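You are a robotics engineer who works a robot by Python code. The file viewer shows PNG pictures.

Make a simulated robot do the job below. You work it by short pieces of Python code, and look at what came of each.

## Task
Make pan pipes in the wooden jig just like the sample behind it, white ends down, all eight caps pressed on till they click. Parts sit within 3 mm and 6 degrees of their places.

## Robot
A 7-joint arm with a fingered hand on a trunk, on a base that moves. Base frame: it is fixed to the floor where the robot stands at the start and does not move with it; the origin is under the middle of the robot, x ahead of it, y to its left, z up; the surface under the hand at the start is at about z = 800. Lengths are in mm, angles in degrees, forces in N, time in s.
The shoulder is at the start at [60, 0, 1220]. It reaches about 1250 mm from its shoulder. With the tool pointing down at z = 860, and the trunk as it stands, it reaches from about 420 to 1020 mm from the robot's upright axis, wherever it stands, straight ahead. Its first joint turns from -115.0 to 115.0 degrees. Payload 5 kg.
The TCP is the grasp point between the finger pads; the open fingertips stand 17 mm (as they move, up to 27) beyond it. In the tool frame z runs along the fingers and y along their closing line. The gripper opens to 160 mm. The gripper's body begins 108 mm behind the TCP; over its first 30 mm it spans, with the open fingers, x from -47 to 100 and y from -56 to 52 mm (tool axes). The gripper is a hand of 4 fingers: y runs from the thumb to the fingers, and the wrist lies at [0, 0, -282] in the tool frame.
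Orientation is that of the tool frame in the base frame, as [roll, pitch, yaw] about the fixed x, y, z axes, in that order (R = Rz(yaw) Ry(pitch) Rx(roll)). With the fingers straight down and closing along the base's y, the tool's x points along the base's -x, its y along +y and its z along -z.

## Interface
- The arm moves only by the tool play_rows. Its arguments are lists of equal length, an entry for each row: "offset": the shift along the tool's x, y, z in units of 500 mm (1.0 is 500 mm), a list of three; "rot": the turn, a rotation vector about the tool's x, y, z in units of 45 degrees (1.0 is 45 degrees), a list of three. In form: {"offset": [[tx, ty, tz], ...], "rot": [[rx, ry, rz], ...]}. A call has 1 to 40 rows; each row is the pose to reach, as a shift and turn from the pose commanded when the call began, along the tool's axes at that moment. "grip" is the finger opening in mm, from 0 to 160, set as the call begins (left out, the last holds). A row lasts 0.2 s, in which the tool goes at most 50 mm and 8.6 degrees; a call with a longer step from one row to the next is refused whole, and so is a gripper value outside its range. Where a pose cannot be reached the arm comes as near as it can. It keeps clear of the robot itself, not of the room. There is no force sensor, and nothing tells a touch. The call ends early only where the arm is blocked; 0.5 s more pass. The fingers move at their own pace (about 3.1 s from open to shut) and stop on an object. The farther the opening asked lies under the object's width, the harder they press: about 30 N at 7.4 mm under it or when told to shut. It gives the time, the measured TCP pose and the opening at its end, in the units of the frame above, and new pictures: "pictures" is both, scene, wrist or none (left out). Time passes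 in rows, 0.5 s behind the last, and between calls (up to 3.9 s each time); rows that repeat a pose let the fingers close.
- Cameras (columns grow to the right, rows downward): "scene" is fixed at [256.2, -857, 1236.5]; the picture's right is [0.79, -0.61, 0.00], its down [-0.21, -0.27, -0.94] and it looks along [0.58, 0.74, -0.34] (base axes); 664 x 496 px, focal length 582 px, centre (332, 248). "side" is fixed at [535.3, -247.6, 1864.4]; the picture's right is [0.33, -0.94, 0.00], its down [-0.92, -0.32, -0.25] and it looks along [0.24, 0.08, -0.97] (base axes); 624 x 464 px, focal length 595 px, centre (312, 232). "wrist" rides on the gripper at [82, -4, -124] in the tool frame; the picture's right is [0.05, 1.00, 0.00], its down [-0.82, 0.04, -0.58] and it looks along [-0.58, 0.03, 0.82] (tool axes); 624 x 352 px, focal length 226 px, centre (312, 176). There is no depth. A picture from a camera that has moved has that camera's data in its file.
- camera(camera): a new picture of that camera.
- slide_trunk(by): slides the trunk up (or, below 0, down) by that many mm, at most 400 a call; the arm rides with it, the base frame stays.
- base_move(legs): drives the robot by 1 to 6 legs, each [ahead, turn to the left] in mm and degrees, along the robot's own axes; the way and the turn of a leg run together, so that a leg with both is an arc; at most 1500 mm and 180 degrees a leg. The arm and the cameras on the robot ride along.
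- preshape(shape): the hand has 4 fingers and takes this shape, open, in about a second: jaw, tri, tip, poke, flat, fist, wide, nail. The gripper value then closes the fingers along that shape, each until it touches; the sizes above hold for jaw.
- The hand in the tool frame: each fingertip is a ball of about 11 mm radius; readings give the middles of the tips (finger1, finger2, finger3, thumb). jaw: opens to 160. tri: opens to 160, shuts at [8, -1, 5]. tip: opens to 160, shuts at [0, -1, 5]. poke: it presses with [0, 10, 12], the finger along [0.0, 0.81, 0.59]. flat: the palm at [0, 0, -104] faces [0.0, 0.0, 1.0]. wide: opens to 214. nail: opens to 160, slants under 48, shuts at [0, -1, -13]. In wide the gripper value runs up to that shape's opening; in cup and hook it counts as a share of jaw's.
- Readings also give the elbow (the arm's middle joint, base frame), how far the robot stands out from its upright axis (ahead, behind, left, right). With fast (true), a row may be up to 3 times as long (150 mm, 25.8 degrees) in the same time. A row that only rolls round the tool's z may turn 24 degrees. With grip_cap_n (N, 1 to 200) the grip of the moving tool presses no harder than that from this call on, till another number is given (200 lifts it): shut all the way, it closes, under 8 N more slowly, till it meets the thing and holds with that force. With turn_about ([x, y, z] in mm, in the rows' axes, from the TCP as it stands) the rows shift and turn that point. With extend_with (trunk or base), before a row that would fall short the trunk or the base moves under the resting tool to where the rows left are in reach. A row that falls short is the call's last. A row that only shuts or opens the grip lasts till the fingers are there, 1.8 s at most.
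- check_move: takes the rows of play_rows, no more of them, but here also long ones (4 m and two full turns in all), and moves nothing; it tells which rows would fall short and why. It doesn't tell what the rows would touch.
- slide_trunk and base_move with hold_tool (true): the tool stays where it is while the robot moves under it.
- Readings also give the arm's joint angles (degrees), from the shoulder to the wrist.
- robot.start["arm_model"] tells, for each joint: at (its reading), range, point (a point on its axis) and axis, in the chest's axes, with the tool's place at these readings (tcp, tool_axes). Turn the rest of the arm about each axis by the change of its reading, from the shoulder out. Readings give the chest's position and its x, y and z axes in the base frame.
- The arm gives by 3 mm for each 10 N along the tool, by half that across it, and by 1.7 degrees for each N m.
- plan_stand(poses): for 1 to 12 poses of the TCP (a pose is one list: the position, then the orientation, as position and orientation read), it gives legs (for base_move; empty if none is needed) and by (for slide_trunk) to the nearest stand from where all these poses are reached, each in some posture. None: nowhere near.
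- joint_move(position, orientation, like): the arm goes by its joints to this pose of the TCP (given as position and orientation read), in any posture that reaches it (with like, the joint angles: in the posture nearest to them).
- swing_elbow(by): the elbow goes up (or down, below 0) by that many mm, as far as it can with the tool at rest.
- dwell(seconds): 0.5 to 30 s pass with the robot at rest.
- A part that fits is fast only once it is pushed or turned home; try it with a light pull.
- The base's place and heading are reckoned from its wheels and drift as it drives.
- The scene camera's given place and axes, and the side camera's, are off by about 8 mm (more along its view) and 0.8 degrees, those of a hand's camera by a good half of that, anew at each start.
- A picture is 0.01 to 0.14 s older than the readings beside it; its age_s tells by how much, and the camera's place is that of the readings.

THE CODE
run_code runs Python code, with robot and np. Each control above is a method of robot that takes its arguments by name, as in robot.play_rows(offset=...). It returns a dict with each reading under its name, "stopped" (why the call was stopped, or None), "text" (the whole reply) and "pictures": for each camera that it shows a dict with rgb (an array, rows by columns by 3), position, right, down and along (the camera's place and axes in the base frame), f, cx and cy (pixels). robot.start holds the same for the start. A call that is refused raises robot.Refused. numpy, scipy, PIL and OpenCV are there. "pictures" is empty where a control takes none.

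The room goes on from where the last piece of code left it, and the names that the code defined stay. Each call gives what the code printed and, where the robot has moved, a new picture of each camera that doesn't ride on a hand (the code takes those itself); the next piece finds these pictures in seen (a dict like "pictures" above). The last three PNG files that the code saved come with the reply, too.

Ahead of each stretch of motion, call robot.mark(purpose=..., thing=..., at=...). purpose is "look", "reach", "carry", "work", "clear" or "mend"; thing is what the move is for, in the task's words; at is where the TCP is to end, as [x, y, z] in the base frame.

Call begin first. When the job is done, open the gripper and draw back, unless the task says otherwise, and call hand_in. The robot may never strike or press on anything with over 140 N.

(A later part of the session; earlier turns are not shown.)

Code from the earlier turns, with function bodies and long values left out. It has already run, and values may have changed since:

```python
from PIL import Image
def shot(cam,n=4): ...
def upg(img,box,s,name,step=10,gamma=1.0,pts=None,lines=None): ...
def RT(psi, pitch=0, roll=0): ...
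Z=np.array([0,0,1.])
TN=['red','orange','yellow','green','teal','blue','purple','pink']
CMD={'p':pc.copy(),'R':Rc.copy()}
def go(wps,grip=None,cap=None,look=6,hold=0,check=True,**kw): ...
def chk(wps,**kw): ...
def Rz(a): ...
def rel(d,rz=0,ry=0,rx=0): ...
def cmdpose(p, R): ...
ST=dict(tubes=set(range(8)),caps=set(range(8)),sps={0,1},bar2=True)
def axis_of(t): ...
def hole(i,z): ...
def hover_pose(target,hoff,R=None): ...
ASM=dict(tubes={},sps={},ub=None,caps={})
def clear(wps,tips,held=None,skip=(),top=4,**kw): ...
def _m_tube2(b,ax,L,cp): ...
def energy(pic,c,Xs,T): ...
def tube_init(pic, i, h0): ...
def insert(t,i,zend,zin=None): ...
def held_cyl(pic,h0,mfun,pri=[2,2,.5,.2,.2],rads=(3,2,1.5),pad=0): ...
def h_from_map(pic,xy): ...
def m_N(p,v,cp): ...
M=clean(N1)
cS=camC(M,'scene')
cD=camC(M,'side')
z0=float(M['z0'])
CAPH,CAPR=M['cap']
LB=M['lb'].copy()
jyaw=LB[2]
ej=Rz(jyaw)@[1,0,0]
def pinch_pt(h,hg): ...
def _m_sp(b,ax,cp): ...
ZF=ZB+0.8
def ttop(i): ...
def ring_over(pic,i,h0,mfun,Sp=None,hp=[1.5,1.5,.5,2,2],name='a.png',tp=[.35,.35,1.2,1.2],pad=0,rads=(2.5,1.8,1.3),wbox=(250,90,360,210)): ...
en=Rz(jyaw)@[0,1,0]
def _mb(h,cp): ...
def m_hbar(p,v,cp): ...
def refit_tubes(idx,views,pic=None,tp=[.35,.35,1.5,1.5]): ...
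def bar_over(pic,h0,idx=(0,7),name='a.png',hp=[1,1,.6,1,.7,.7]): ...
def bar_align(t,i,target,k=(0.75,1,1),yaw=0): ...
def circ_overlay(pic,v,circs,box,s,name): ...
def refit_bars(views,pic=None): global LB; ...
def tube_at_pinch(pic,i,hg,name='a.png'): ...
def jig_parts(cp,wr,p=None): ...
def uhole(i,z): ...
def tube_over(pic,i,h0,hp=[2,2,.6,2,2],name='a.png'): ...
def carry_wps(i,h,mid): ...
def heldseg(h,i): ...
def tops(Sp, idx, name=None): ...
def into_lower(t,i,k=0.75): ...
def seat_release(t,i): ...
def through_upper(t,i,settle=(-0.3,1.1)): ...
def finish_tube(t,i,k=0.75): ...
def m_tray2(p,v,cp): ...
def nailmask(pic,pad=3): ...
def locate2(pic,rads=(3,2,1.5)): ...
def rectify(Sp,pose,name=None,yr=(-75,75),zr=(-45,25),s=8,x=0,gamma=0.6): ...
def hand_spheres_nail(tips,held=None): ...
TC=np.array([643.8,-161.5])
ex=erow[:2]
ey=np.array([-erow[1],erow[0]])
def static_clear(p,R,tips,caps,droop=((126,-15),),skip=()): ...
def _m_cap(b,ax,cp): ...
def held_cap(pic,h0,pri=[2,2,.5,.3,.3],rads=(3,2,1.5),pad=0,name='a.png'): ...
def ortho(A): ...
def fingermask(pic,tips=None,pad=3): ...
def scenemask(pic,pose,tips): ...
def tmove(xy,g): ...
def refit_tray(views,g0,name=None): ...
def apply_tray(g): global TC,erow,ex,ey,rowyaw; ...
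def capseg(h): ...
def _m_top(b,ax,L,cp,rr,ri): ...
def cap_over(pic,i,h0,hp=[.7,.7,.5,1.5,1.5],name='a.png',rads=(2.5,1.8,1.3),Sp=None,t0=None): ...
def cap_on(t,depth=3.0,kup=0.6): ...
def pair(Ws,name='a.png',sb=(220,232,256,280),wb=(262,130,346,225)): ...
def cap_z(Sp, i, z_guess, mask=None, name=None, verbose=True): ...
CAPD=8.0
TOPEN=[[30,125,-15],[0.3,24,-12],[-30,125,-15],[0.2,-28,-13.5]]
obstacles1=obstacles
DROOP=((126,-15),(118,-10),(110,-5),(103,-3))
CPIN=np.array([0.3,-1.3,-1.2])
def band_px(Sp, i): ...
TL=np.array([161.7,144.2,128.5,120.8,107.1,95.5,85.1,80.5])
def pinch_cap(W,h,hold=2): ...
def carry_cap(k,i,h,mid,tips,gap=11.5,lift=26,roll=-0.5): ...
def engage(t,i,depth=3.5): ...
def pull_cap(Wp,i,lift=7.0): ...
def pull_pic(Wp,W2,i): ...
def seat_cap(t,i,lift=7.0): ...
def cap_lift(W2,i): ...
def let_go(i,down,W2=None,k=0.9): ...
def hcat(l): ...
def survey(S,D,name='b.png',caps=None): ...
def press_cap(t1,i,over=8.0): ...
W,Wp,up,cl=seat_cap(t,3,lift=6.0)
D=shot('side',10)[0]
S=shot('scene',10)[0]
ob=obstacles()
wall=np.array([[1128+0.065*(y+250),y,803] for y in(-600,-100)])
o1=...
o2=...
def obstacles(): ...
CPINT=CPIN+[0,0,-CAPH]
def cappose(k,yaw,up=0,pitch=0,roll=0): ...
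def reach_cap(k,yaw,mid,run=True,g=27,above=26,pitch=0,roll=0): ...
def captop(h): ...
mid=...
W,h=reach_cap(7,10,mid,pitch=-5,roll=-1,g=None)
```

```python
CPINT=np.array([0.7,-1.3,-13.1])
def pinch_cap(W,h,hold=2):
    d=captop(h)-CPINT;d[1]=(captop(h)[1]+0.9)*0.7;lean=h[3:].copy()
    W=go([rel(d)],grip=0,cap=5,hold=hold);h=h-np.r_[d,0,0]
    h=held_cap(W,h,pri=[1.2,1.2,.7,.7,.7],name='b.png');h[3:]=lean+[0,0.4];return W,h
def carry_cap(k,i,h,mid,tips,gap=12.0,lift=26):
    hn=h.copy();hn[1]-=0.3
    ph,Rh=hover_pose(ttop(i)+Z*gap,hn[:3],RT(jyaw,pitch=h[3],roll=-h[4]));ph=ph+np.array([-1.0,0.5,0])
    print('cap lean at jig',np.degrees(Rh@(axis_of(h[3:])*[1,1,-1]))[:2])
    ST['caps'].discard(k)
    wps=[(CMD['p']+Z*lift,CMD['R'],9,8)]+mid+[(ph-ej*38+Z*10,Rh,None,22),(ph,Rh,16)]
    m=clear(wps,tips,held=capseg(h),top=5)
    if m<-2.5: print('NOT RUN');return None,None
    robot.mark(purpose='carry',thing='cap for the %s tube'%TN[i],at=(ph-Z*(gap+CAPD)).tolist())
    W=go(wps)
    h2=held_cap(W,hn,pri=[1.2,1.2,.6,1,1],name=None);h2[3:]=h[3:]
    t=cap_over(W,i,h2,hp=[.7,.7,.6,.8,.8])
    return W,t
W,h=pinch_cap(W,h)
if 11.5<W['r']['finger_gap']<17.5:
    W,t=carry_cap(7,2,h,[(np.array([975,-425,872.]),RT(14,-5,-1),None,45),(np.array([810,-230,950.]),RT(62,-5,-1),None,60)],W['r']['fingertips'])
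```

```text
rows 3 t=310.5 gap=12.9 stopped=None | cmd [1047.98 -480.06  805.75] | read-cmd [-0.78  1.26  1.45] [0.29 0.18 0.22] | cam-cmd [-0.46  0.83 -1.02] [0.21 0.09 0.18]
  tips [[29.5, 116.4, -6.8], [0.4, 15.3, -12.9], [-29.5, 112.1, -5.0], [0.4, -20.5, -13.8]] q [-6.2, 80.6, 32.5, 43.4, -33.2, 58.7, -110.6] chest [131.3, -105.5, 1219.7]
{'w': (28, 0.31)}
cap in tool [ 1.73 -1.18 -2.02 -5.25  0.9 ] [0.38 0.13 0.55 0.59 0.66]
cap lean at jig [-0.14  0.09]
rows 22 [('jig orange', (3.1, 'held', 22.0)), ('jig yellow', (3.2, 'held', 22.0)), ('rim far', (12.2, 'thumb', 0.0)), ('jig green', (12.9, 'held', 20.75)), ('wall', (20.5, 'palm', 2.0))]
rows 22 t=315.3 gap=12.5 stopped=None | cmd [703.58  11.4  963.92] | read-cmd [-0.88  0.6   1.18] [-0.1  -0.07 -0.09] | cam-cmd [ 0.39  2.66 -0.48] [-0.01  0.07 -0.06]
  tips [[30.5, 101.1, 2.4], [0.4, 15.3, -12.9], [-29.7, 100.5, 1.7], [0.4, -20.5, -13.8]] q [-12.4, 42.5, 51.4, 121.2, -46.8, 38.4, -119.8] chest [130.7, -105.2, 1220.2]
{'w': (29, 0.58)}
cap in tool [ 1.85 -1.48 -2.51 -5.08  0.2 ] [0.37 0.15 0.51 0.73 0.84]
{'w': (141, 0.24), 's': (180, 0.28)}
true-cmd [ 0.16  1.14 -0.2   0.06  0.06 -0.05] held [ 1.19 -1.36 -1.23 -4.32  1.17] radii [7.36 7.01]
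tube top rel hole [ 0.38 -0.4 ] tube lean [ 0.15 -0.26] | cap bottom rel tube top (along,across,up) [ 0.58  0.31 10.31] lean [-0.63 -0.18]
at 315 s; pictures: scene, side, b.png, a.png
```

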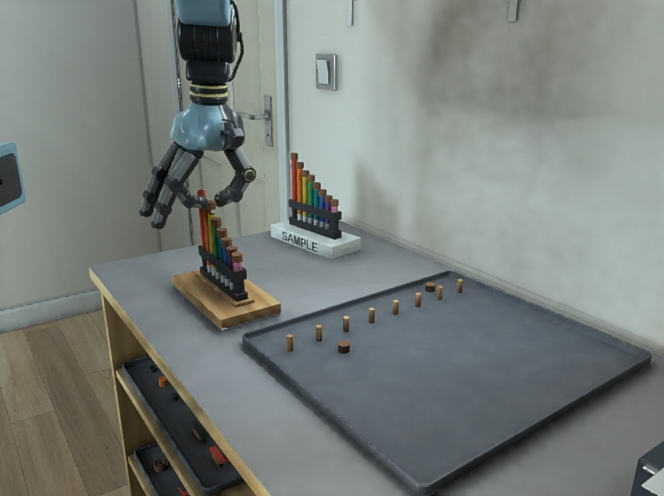

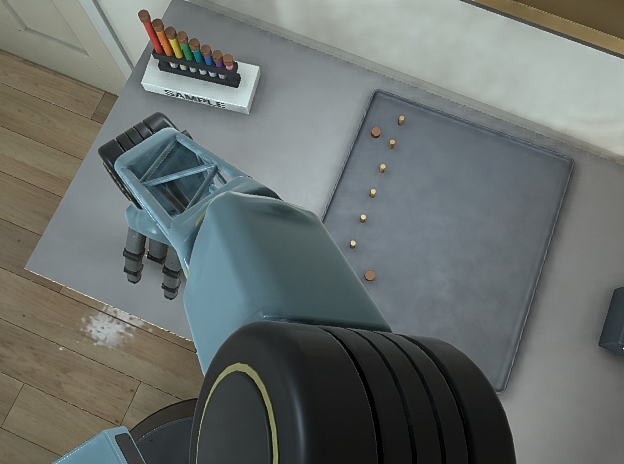

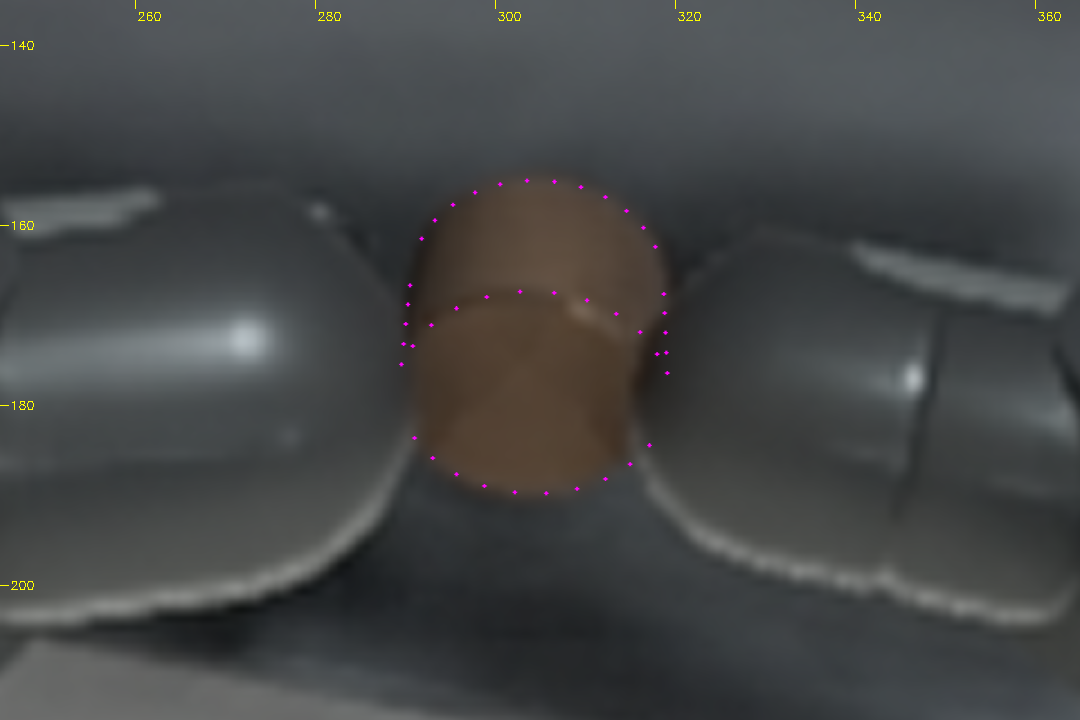

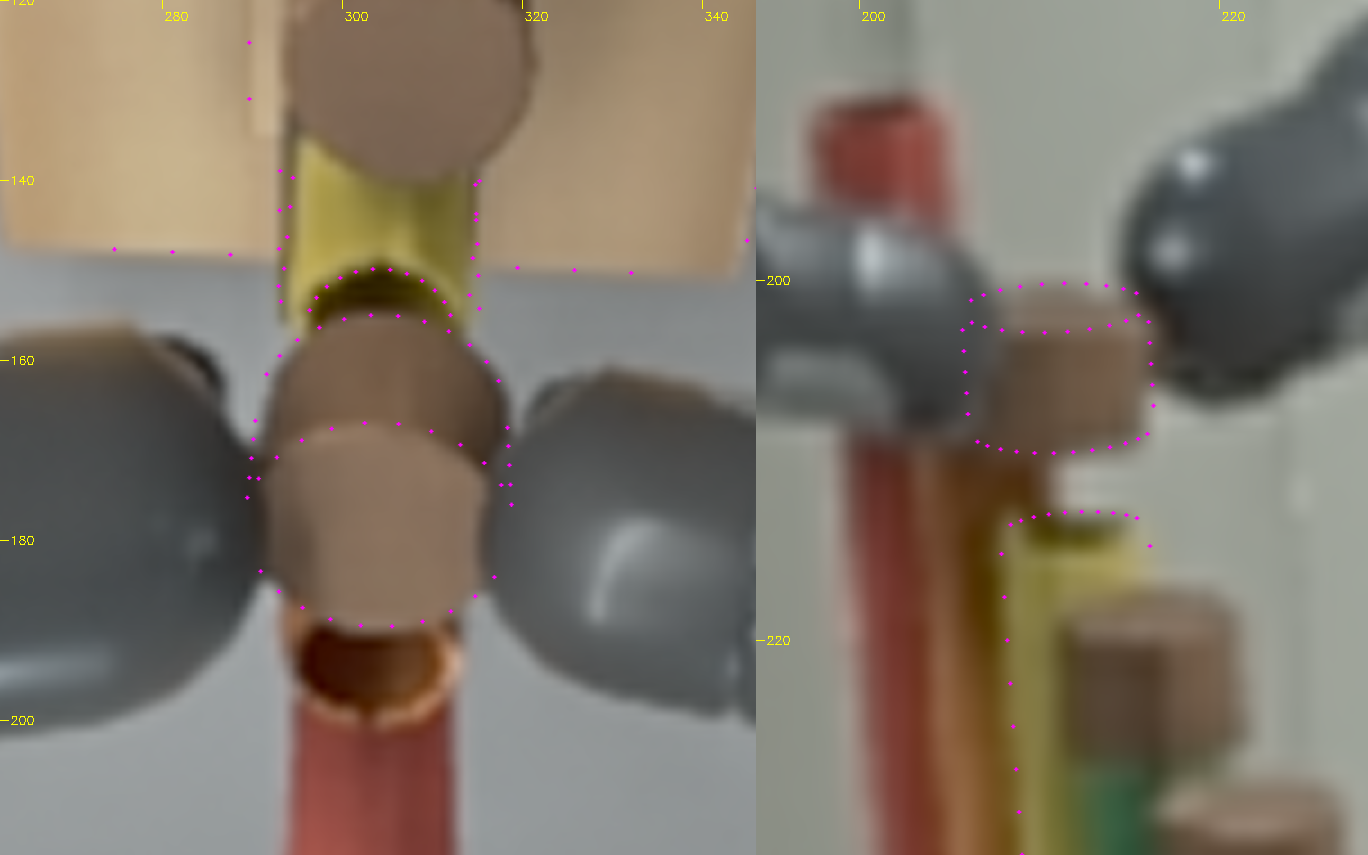

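```python
UB0=ASM['ub'].copy();UB0[:3]=np.r_[LB[:2]+0.4*ej[:2]-0.5*en[:2],LB[2]]
def cap_lift(W2,i,h0=np.array([0.3,-1.2,-2.5,0,0])):
    ASM['ub'][:]=UB0
    t=cap_over(W2,i,h0,hp=[1.5,1,1.5,1,1],name=None);ASM['tubes'][i]=np.r_[hole(i,0)[:2],0,0];ASM['ub'][:]=UB0
    W2['capxy']=Rz(jyaw).T@(t['b']-hole(i,0));print('cap rel hole',W2['capxy'][:2])
    return t['b'][2]-(ZF+TL[i]-CAPD)
def seat_cap(t,i,lift=7.0):
    ASM['ub'][:]=UB0
    We,t1,ok=engage(t,i)
    if not ok: return We,None,None,None
    Wp=press_cap(t1,i)
    W,up=pull_cap(Wp,i,lift);pull_pic(Wp,W,i);cl=cap_lift(W,i,t1['h']);print('cap up %.1f'%cl,'band up',up)
    return W,Wp,up,cl
W,Wp,up,cl=seat_cap(t,2,lift=7.5)
```

```text
rows 4 t=316.5 gap=12.5 stopped=None | cmd [703.85  10.8  950.11] | read-cmd [1.05 1.4  1.39] [ 0.    0.03 -0.08] | cam-cmd [1.71 2.66 0.24] [-0.01 -0.01 -0.14]
  tips [[30.5, 101.1, 2.4], [0.4, 15.3, -12.9], [-29.7, 100.5, 1.7], [0.4, -20.5, -13.8]] q [-13.3, 43.5, 50.0, 121.2, -48.1, 37.3, -119.1] chest [130.9, -105.2, 1220.1]
{'w': (112, 0.21), 's': (173, 0.24)}
true-cmd [ 0.72  1.45  0.66  0.04  0.02 -0.12] held [ 0.77 -0.9  -0.5  -5.27 -2.71] radii [7.57 6.92]
tube top rel hole [ 2.39 -0.97] tube lean [ 1.04 -0.43] | cap bottom rel tube top (along,across,up) [-1.17  0.51 -3.3 ] lean [ 0.33 -3.99]
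engaged True
rows 6 t=317.9 gap=11.1 stopped=None | cmd [703.46   9.98 937.43] | read-cmd [0.94 1.02 9.27] [ 0.08 -0.28 -0.2 ] | cam-cmd [0.81 3.62 7.49] [ 0.15 -0.34 -0.04]
  tips [[30.0, 94.9, 3.2], [-0.5, 15.8, -11.8], [-29.6, 94.6, 4.7], [-0.2, -18.4, -16.3]] q [-13.7, 43.8, 49.2, 121.4, -49.0, 36.4, -118.5] chest [130.4, -106.0, 1222.0]
arm gives 8.1 mm
rows 2 t=319.1 gap=9.6 stopped=None | cmd [703.46   9.98 946.4 ] | read-cmd [-0.46  0.62  1.9 ] [ 0.1  -0.08 -0.19]
  tips [[29.8, 93.1, 4.9], [0.2, 14.9, -10.0], [-29.3, 94.1, 4.7], [-0.2, -18.4, -14.6]] q [-13.6, 43.6, 49.5, 121.5, -48.7, 36.6, -118.6] chest [131.7, -105.7, 1220.7]
rows 4 t=320.4 gap=10.2 stopped=None | cmd [703.46   9.98 953.9 ] | read-cmd [-0.36  0.22  0.6 ] [ 0.1  -0.08 -0.19] | cam-cmd [-0.57  3.01 -1.45] [ 0.05 -0.08 -0.07]
  tips [[30.0, 99.0, 2.4], [0.2, 14.9, -10.0], [-30.1, 98.9, 3.2], [-0.4, -20.1, -15.3]] q [-13.0, 43.2, 50.3, 121.5, -47.9, 37.3, -119.1] chest [131.6, -105.7, 1220.7]
bands rose [0.0, 5.5, 0.0, 0.0, -0.1, -0.1]
{'w': (123, 0.2), 's': (177, 0.26)}
true-cmd [-0.24  1.33  0.04  0.08  0.17 -0.02] held [ 0.66 -1.22  2.68 -4.65 -2.73] radii [7.27 7.06]
tube top rel hole [2.66 0.31] tube lean [1.14 0.08] | cap bottom rel tube top (along,across,up) [-2.1   0.25 -3.3 ] lean [-0.3  -4.16]
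cap rel hole [0.56 0.56]
cap up 4.7 band up 5.5
at 320 s; pictures: scene, side, c.png, a.png, b.png
```

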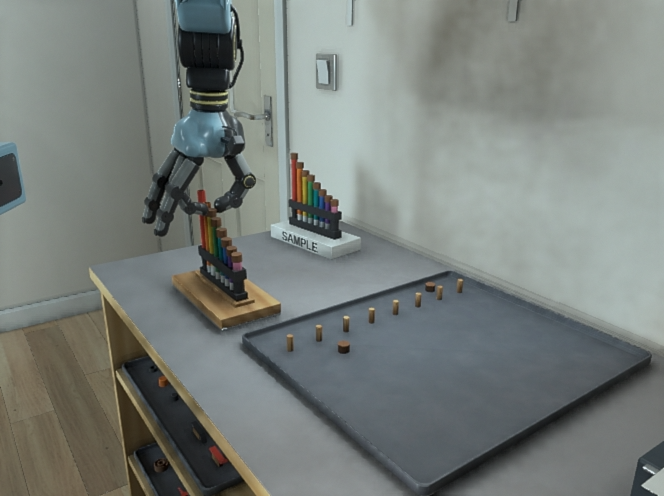

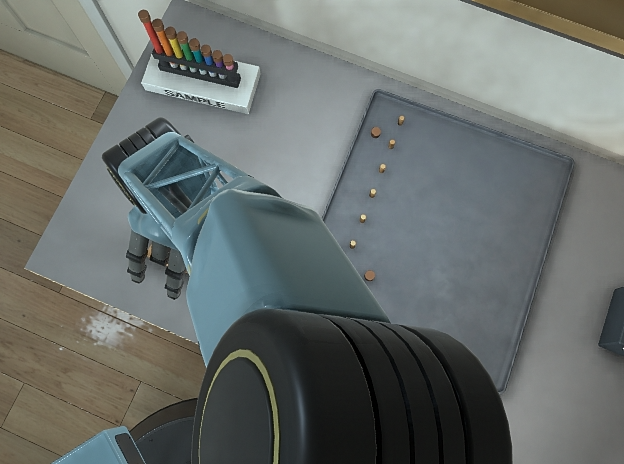

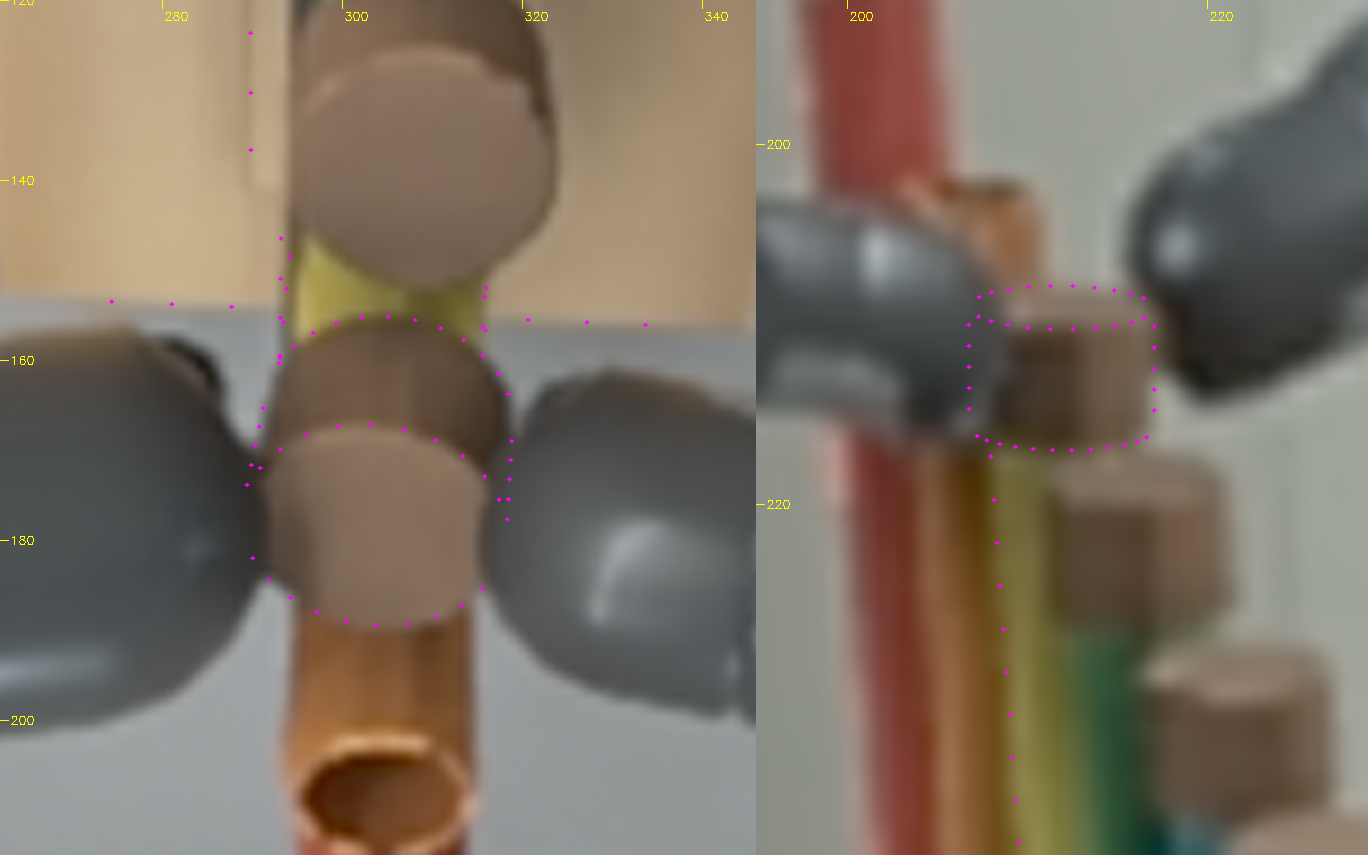

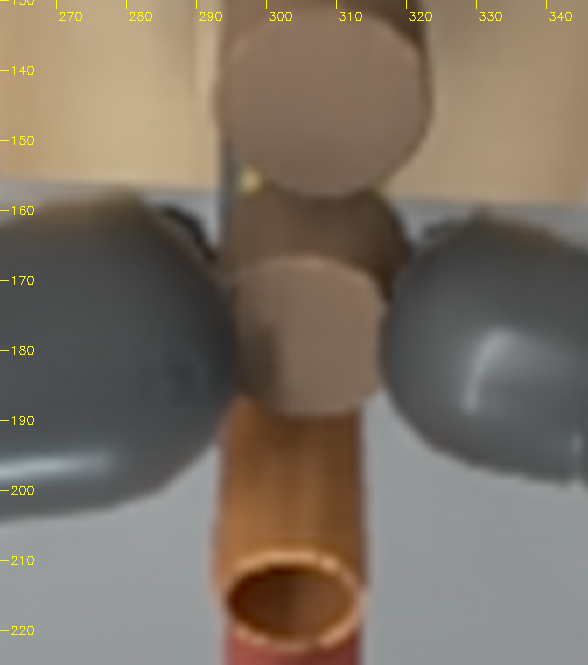

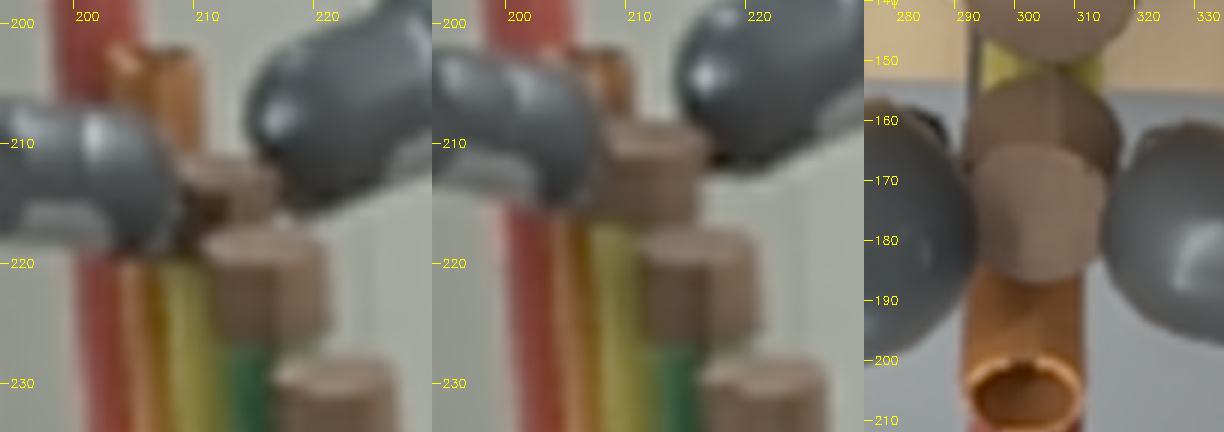

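```python
let_go(2,up-0.3,W,k=0.7)
mid=[(CMD['p']-ej*26+Z*12,CMD['R'],22,14),(np.array([820,-150,940.]),RT(78),None,60),(np.array([985,-218,868.]),RT(71.5),None,30)]
pc,Rc=cappose(4,71.5,0.6)
m=clear(mid+[(pc+Z*34,Rc,None,10),(pc,Rc,9)],TOPEN,top=6)
if m>4: W,h=reach_cap(4,71.5,mid,g=None,above=38)
```

```text
rows 2 t=321.1 gap=10.7 stopped=None | cmd [703.82   9.55 948.7 ] | read-cmd [ 0.48 -0.95  2.4 ] [-0.1   0.03 -0.28]
  tips [[30.3, 108.8, -2.6], [0.2, 14.9, -10.0], [-30.4, 109.4, -2.9], [-0.4, -20.1, -15.3]] q [-13.2, 43.5, 49.8, 121.5, -48.4, 37.0, -119.0] chest [131.6, -105.8, 1220.7]
t=322.7 gap=26.5 stopped=None | cmd [703.82   9.55 948.7 ] | read-cmd [ 0.38 -0.65  2.5 ] [-0.1   0.03 -0.28]
  tips [[30.0, 124.7, -14.9], [0.4, 24.7, -12.3], [-30.1, 123.6, -14.4], [0.1, -26.3, -13.8]] q [-13.2, 43.5, 49.8, 121.5, -48.3, 37.0, -119.0] chest [131.7, -105.7, 1220.7]
rows 17 [('cap4', (6.6, 'thumb', 17.0)), ('jig yellow', (7.1, 'thumb', 0.0)), ('peg yellow', (8.0, 'thumb', 17.0)), ('rim left', (8.0, 'f2', 17.0)), ('jig orange', (13.3, 'thumb', 0.0)), ('jig green', (14.7, 'thumb', 0.75))]
rows 18 [('cap4', (6.6, 'thumb', 18.0)), ('jig yellow', (7.1, 'thumb', 0.0)), ('peg yellow', (8.0, 'thumb', 18.0)), ('rim left', (8.0, 'f2', 18.0)), ('jig orange', (13.3, 'thumb', 0.0))]
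rows 18 t=326.8 gap=26.5 stopped=None | cmd [1012.8  -227.6   805.23] | read-cmd [0.1  1.5  0.17] [0.09 0.14 0.1 ] | cam-cmd [-0.01  3.95 -1.04] [0.15 0.12 0.04]
  tips [[30.0, 124.7, -14.9], [0.4, 24.7, -12.3], [-29.5, 124.3, -15.5], [0.1, -26.3, -13.8]] q [-13.8, 73.9, 39.8, 66.9, -48.4, 55.2, -141.6] chest [131.0, -104.7, 1219.0]
{'w': (116, 0.48)}
true-cmd [-2.53  1.78 -0.02  0.05  0.21  0.13] [0.04 0.07 0.11 0.1  0.06 0.04]
map [ 0.71 -2.8  -1.39  0.06  0.05]
{'w': (41, 0.2)}
cap in tool [ 0.4  -2.56 -1.68  0.11  0.02] [0.25 0.07 0.4  0.19 0.19]
top off the pinch [-0.27 -1.26 -0.46]
at 327 s; pictures: scene, side, a.png
```

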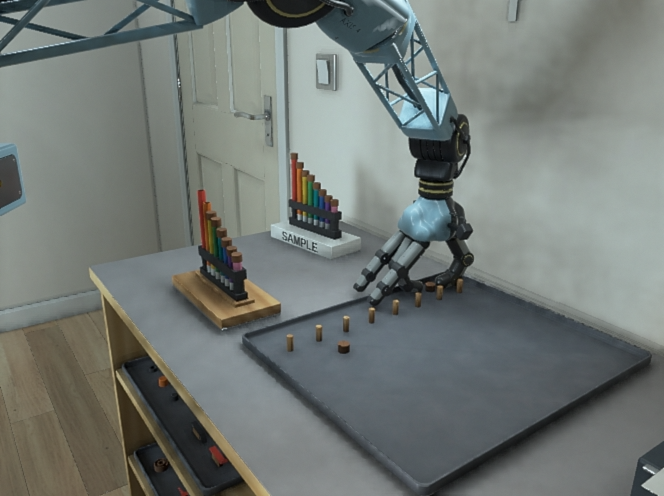

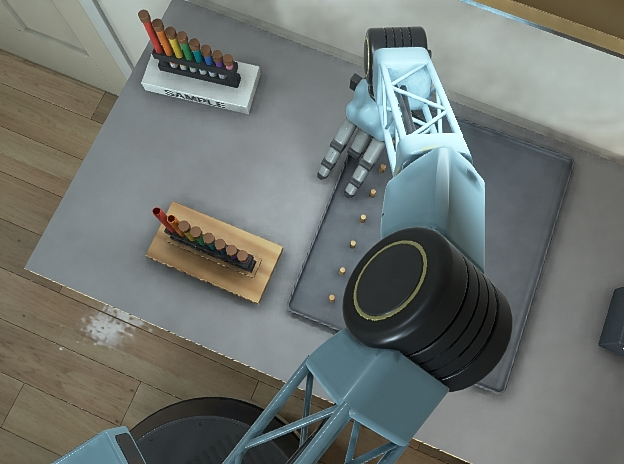

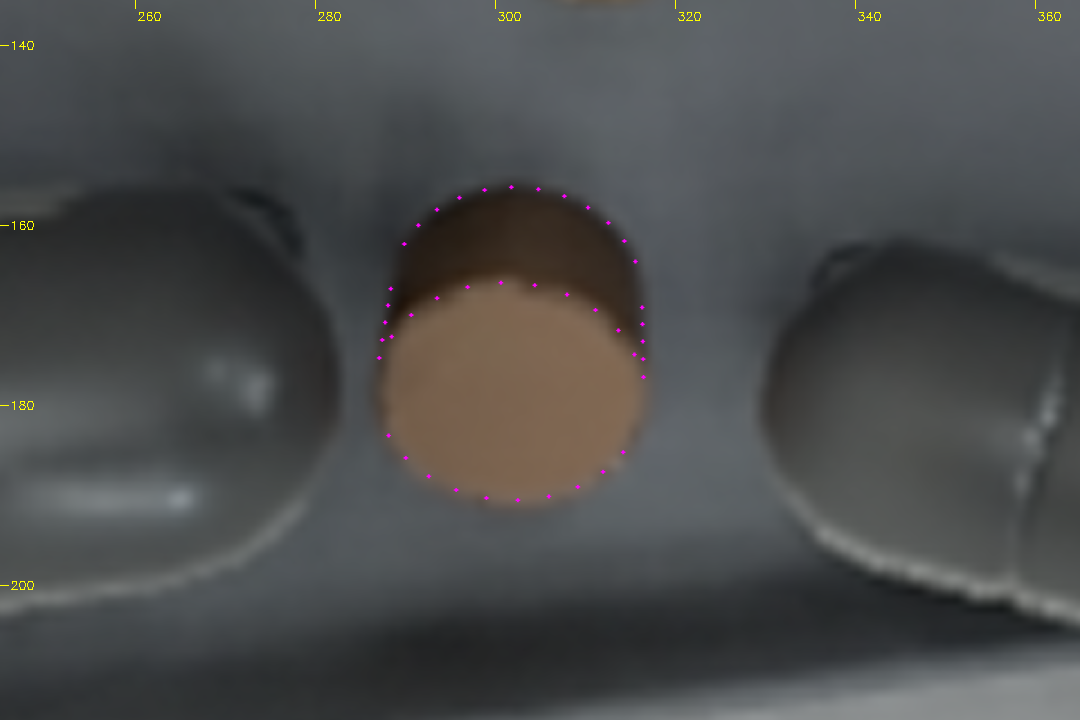

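```python
_hs0=hand_spheres_nail
def hand_spheres(tips,held=None):
    hs=_hs0(tips,held)
    if held is None: return hs
    ex_=[[x,97+s*(45-97),3+s*(-108),11.5+3.5*s,i] for i,x in((0,30),(2,-30)) for s in np.linspace(0,1,10)]
    return np.vstack([hs,ex_])
hn=np.array([0.7,-1.3,-1.3,0,0.4]);ph,Rh=hover_pose(ttop(1)+Z*12,hn[:3],RT(jyaw))
mid=[(np.array([955,-205,888.]),RT(73),None,35),(np.array([770,-125,985.]),RT(83),None,50)]
m=clear([(CMD['p']+Z*38,CMD['R'],10,8)]+mid+[(ph-ej*38+Z*10,Rh,None,22),(ph,Rh,16)],W['r']['fingertips'],held=capseg(hn),skip=('cap4',),top=7)
if m>-1:
    W,h=pinch_cap(W,h)
    if 11.5<W['r']['finger_gap']<17.5:
        W,t=carry_cap(4,1,h,mid,W['r']['fingertips'],lift=38)
```

```text
rows 19 [('jig orange', (3.1, 'held', 19.0)), ('jig red', (3.3, 'held', 19.0)), ('peg yellow', (8.0, 'thumb', 0.0)), ('rim left', (8.1, 'f2', 0.0)), ('peg pink', (18.9, 'f1', 0.0)), ('peg red', (19.9, 'f1', 0.0)), ('jig yellow', (20.5, 'held', 18.0))]
rows 3 t=327.8 gap=14.7 stopped=None | cmd [1013.99 -227.71  805.7 ] | read-cmd [-0.09  1.71 -1.  ] [0.09 0.14 0.1 ] | cam-cmd [-0.64  2.51 -2.6 ] [0.15 0.1  0.18]
  tips [[29.3, 123.8, -14.1], [-0.2, 16.9, -11.9], [-30.4, 124.1, -14.0], [0.0, -22.0, -14.2]] q [-13.8, 73.9, 39.8, 66.7, -48.3, 55.3, -141.7] chest [131.1, -104.7, 1218.9]
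{'w': (35, 0.16)}
cap in tool [ 0.57 -0.92 -1.77  0.63 -0.22] [0.32 0.09 0.53 0.48 0.53]
cap lean at jig [-0.14  0.09]
rows 19 [('jig red', (2.9, 'held', 19.0)), ('jig orange', (3.2, 'held', 19.0)), ('peg yellow', (8.3, 'thumb', 0.0)), ('rim left', (8.3, 'f3', 0.0)), ('peg pink', (19.3, 'f1', 0.0))]
rows 19 t=332.0 gap=13.4 stopped=None | cmd [705.36  28.95 979.69] | read-cmd [-0.46  2.55 -0.29] [ 0.01  0.23 -0.07] | cam-cmd [-0.38  3.39 -1.23] [ 0.09  0.32 -0.12]
  tips [[29.5, 101.2, 2.4], [0.0, 15.7, -12.0], [-30.0, 100.3, 2.9], [-0.1, -21.4, -13.9]] q [-17.6, 40.8, 50.6, 119.4, -47.2, 43.3, -115.8] chest [130.9, -104.7, 1219.3]
{'w': (32, 0.27)}
cap in tool [ 0.32 -1.51 -2.06  0.08  1.1 ] [0.35 0.12 0.51 0.65 0.74]
{'w': (144, 0.21), 's': (190, 0.27)}
true-cmd [-0.85  1.45 -0.26  0.16  0.3  -0.05] held [ 0.3  -1.53 -1.94 -0.02  0.91] radii [6.91 6.75]
tube top rel hole [ 0.73 -0.04] tube lean [ 0.28 -0.11] | cap bottom rel tube top (along,across,up) [ 0.12  0.52 11.16] lean [0.08 0.32]
at 332 s; pictures: scene, side, b.png, a.png
```

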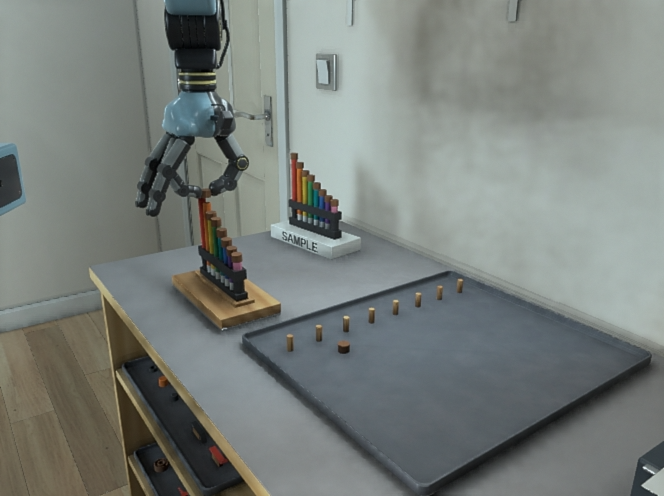

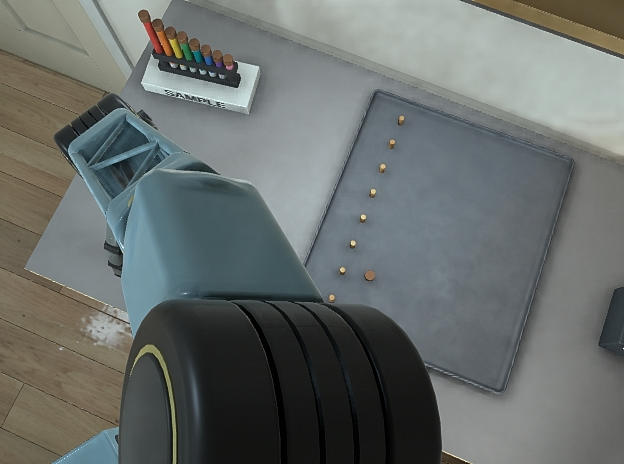

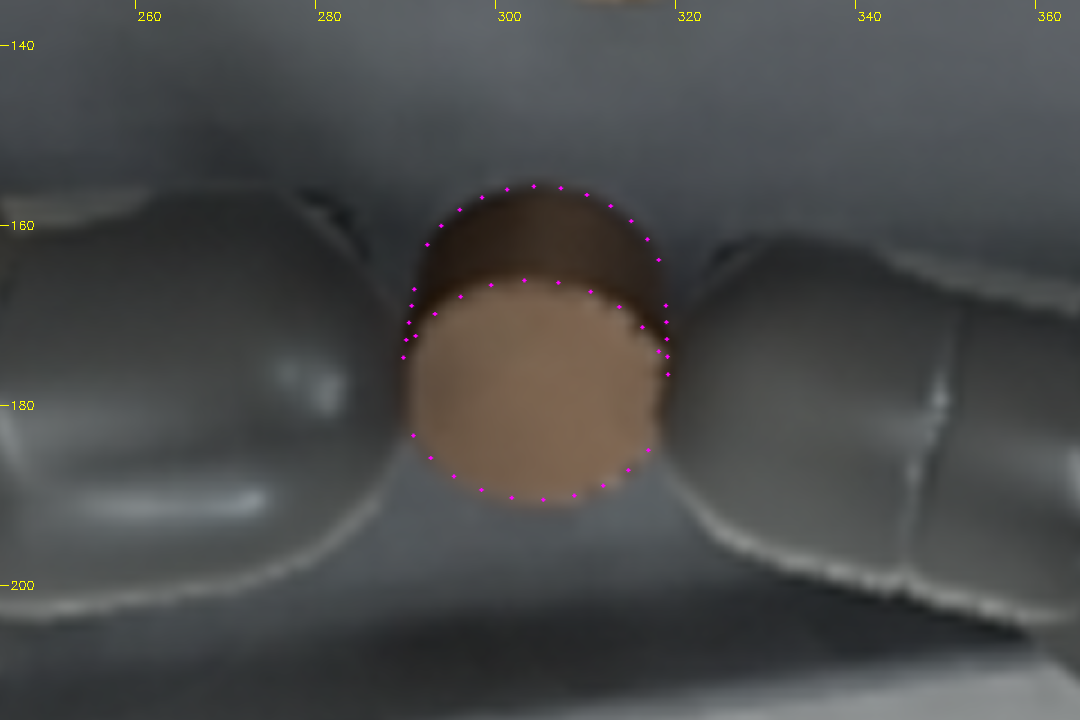

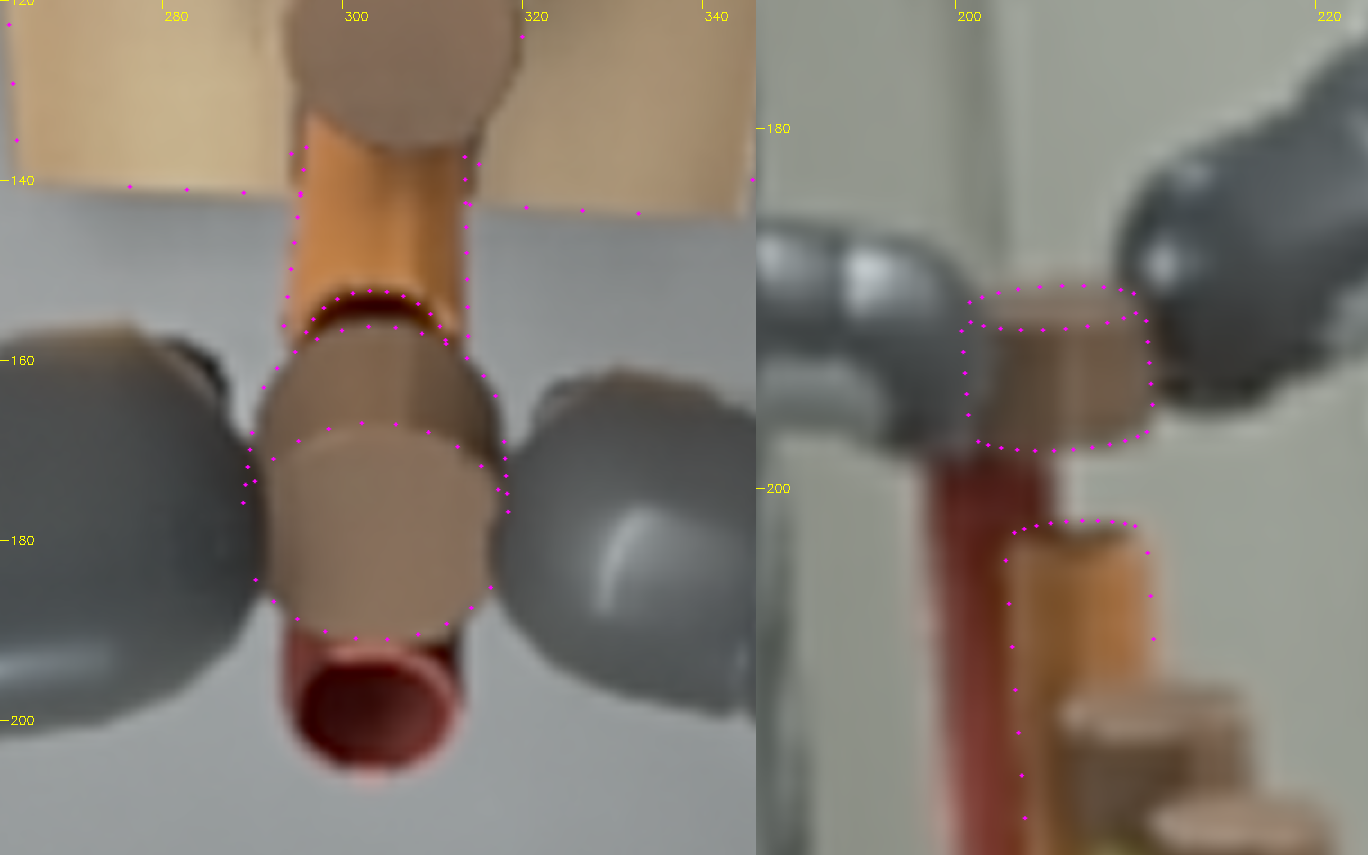

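```python
W,Wp,up,cl=seat_cap(t,1,lift=7.5)
```

```text
rows 4 t=333.1 gap=13.4 stopped=None | cmd [705.87  28.79 965.03] | read-cmd [-0.97  1.11  0.77] [ 0.11  0.22 -0.07] | cam-cmd [ 0.87  2.05 -1.17] [ 0.09  0.27 -0.09]
  tips [[29.5, 101.2, 2.4], [0.0, 15.7, -12.0], [-30.0, 100.3, 2.9], [-0.1, -21.4, -13.9]] q [-18.5, 41.8, 49.2, 119.5, -48.6, 42.1, -114.8] chest [131.2, -104.6, 1219.3]
{'w': (120, 0.2), 's': (176, 0.26)}
true-cmd [-0.84  0.9  -0.13  0.15  0.43  0.01] held [ 0.37 -1.56 -2.37  0.57  1.66] radii [6.92 6.82]
tube top rel hole [ 2.24 -0.5 ] tube lean [ 0.87 -0.21] | cap bottom rel tube top (along,across,up) [-2.12  0.38 -2.93] lean [-0.49  0.95]
engaged True
rows 6 t=334.6 gap=13.0 stopped=None | cmd [705.78  28.71 951.97] | read-cmd [-2.08  1.89  5.93] [0.21 0.21 0.03] | cam-cmd [-2.04  3.09  4.89] [0.3  0.24 0.1 ]
  tips [[30.0, 94.9, 3.4], [0.2, 15.0, -13.0], [-29.8, 95.0, 4.6], [0.1, -19.2, -15.3]] q [-19.1, 42.4, 48.4, 119.6, -49.5, 41.3, -114.1] chest [130.6, -104.8, 1219.4]
arm gives 4.7 mm
rows 2 t=335.3 gap=11.8 stopped=None | cmd [705.78  28.71 957.6 ] | read-cmd [-1.68  0.89  1.  ] [0.12 0.32 0.03]
  tips [[30.0, 94.9, 3.4], [0.2, 15.0, -13.0], [-29.8, 95.0, 4.6], [0.0, -18.5, -15.2]] q [-19.0, 42.3, 48.6, 119.7, -49.2, 41.5, -114.3] chest [131.0, -104.7, 1219.1]
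rows 4 t=336.6 gap=11.8 stopped=None | cmd [705.78  28.71 965.1 ] | read-cmd [-0.08  1.29  0.7 ] [0.12 0.32 0.03] | cam-cmd [ 0.92  2.29 -0.7 ] [ 0.11  0.26 -0.11]
  tips [[30.0, 99.4, 3.3], [-0.9, 16.1, -11.9], [-29.8, 99.2, 3.2], [0.6, -20.7, -13.9]] q [-18.4, 41.8, 49.3, 119.5, -48.5, 42.1, -114.9] chest [131.1, -104.7, 1219.3]
bands rose [5.3, 0.0, 0.0, 0.0, -0.1, 0.0]
{'w': (121, 0.2), 's': (174, 0.28)}
true-cmd [-0.41  1.16  0.27  0.09  0.29 -0.  ] held [ 0.38 -1.47 -1.7   0.72  1.14] radii [6.86 6.77]
tube top rel hole [ 1.2  -0.17] tube lean [ 0.47 -0.07] | cap bottom rel tube top (along,across,up) [-0.88 -0.18 -3.15] lean [-0.6   0.57]
cap rel hole [ 0.32 -0.35]
cap up 4.8 band up 5.3
at 337 s; pictures: scene, side, c.png, a.png, b.png
```

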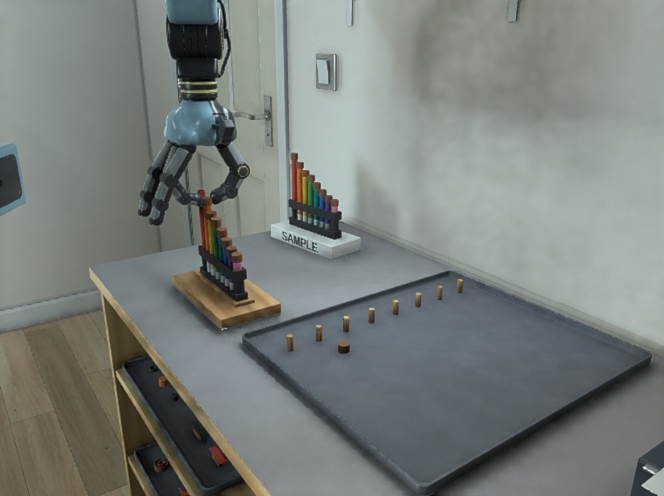

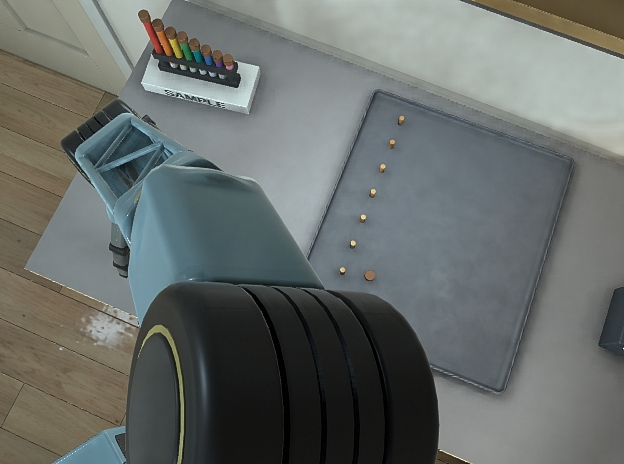

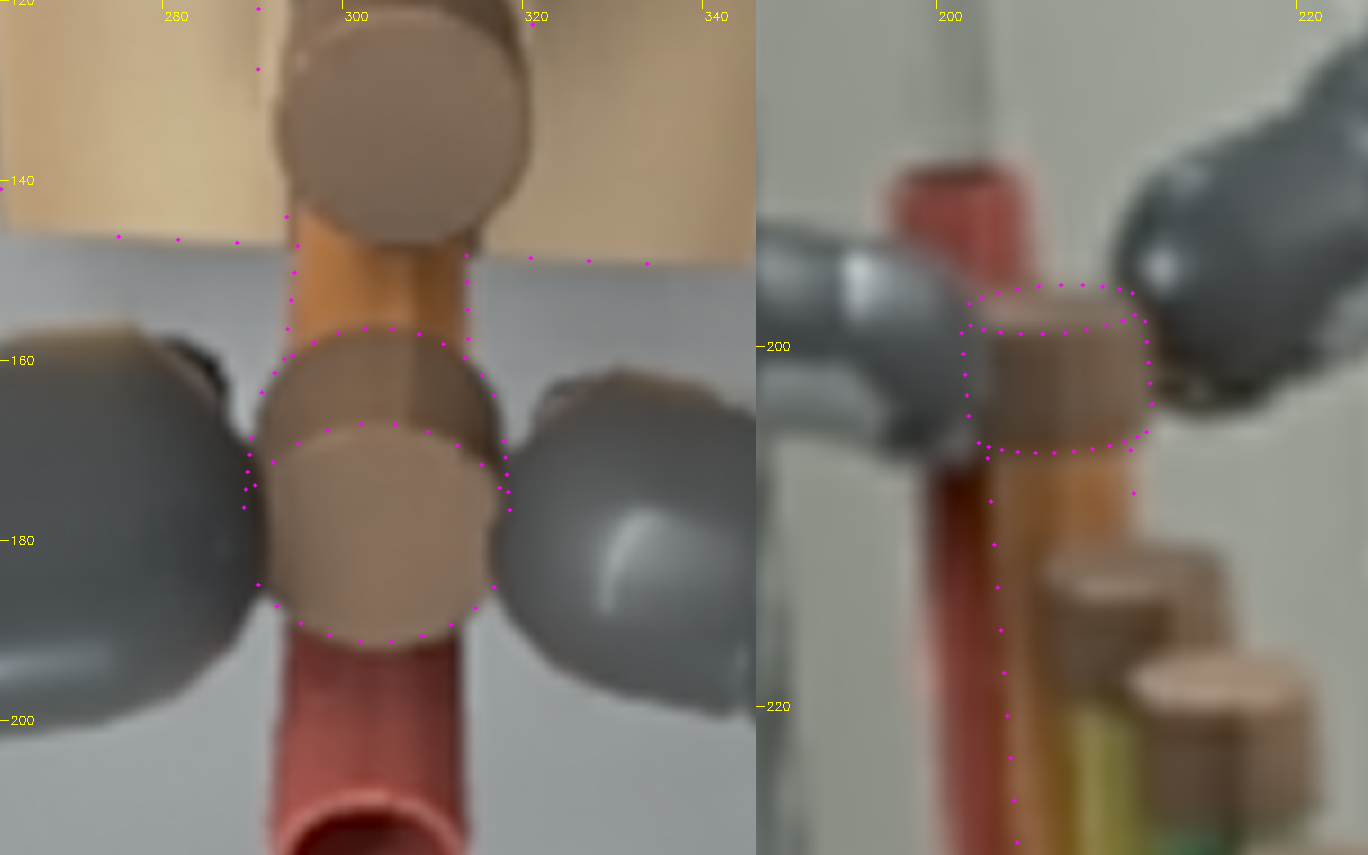

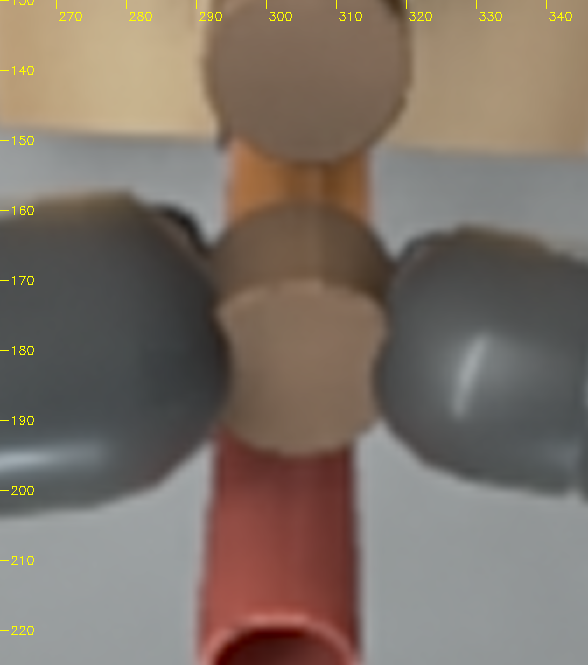

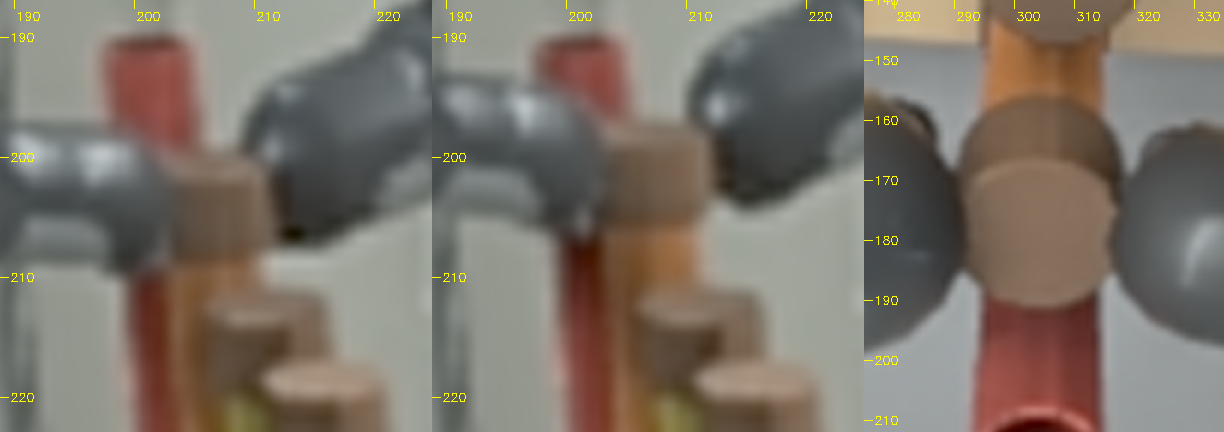

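```python
let_go(1,up-0.2,W,k=0.5)
for yaw in(-75,-72,-69,-66,-63):
    R=RT(yaw);p=np.r_[M['cxy'][1],z0]-R@CPIN;print(yaw,static_clear(p,R,TOPEN,[],droop=DROOP))
mid=[(CMD['p']-ej*30+Z*10,CMD['R'],24,16),(np.array([728,-200,945.]),RT(32),None,60),(np.array([745,-290,880.]),RT(-45),None,30)]
wps=reach_cap(1,-68,mid,run=False,above=40)
```

```text
rows 2 t=337.5 gap=12.4 stopped=None | cmd [705.59  28.56 960.  ] | read-cmd [ 0.41 -0.46  0.6 ] [0.12 0.32 0.03]
  tips [[29.7, 109.7, -2.7], [-0.9, 16.1, -11.9], [-30.4, 109.0, -3.3], [0.6, -20.7, -13.9]] q [-18.8, 42.2, 48.8, 119.4, -49.0, 41.8, -114.6] chest [131.0, -104.6, 1219.3]
t=339.2 gap=26.9 stopped=None | cmd [705.59  28.56 960.  ] | read-cmd [ 0.41 -0.56  0.5 ] [0.12 0.32 0.03]
  tips [[30.2, 120.1, -10.0], [0.0, 24.3, -10.9], [-29.8, 123.9, -14.3], [-0.2, -25.8, -14.0]] q [-18.8, 42.2, 48.8, 119.4, -49.0, 41.8, -114.5] chest [131.1, -104.6, 1219.3]
-75 [('peg green', (-2.8, 'f1')), ('peg purple', (16.4, 'f1'))]
-72 [('peg green', (2.7, 'f1')), ('peg purple', (13.7, 'f2'))]
-69 [('peg green', (8.1, 'f1')), ('peg purple', (10.9, 'f2'))]
-66 [('peg pink', (7.8, 'f3')), ('peg purple', (8.2, 'f2'))]
-63 [('peg purple', (5.5, 'f2')), ('peg pink', (5.6, 'f3'))]
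rows 27 [('jig orange', (5.7, 'thumb', 0.0)), ('cap1', (6.6, 'thumb', 27.0)), ('peg green', (9.4, 'f1', 27.0)), ('peg purple', (10.5, 'f2', 27.0)), ('peg pink', (10.5, 'f3', 26.25))]
27 every row is in reach
fingertips at the last pose, as now bent (base frame): [[848.0, -222.0, 816.0], [770.0, -286.0, 817.0], [874.0, -276.0, 820.0], [724.0, -304.0, 820.0]]
at 339 s; pictures: scene, side
```

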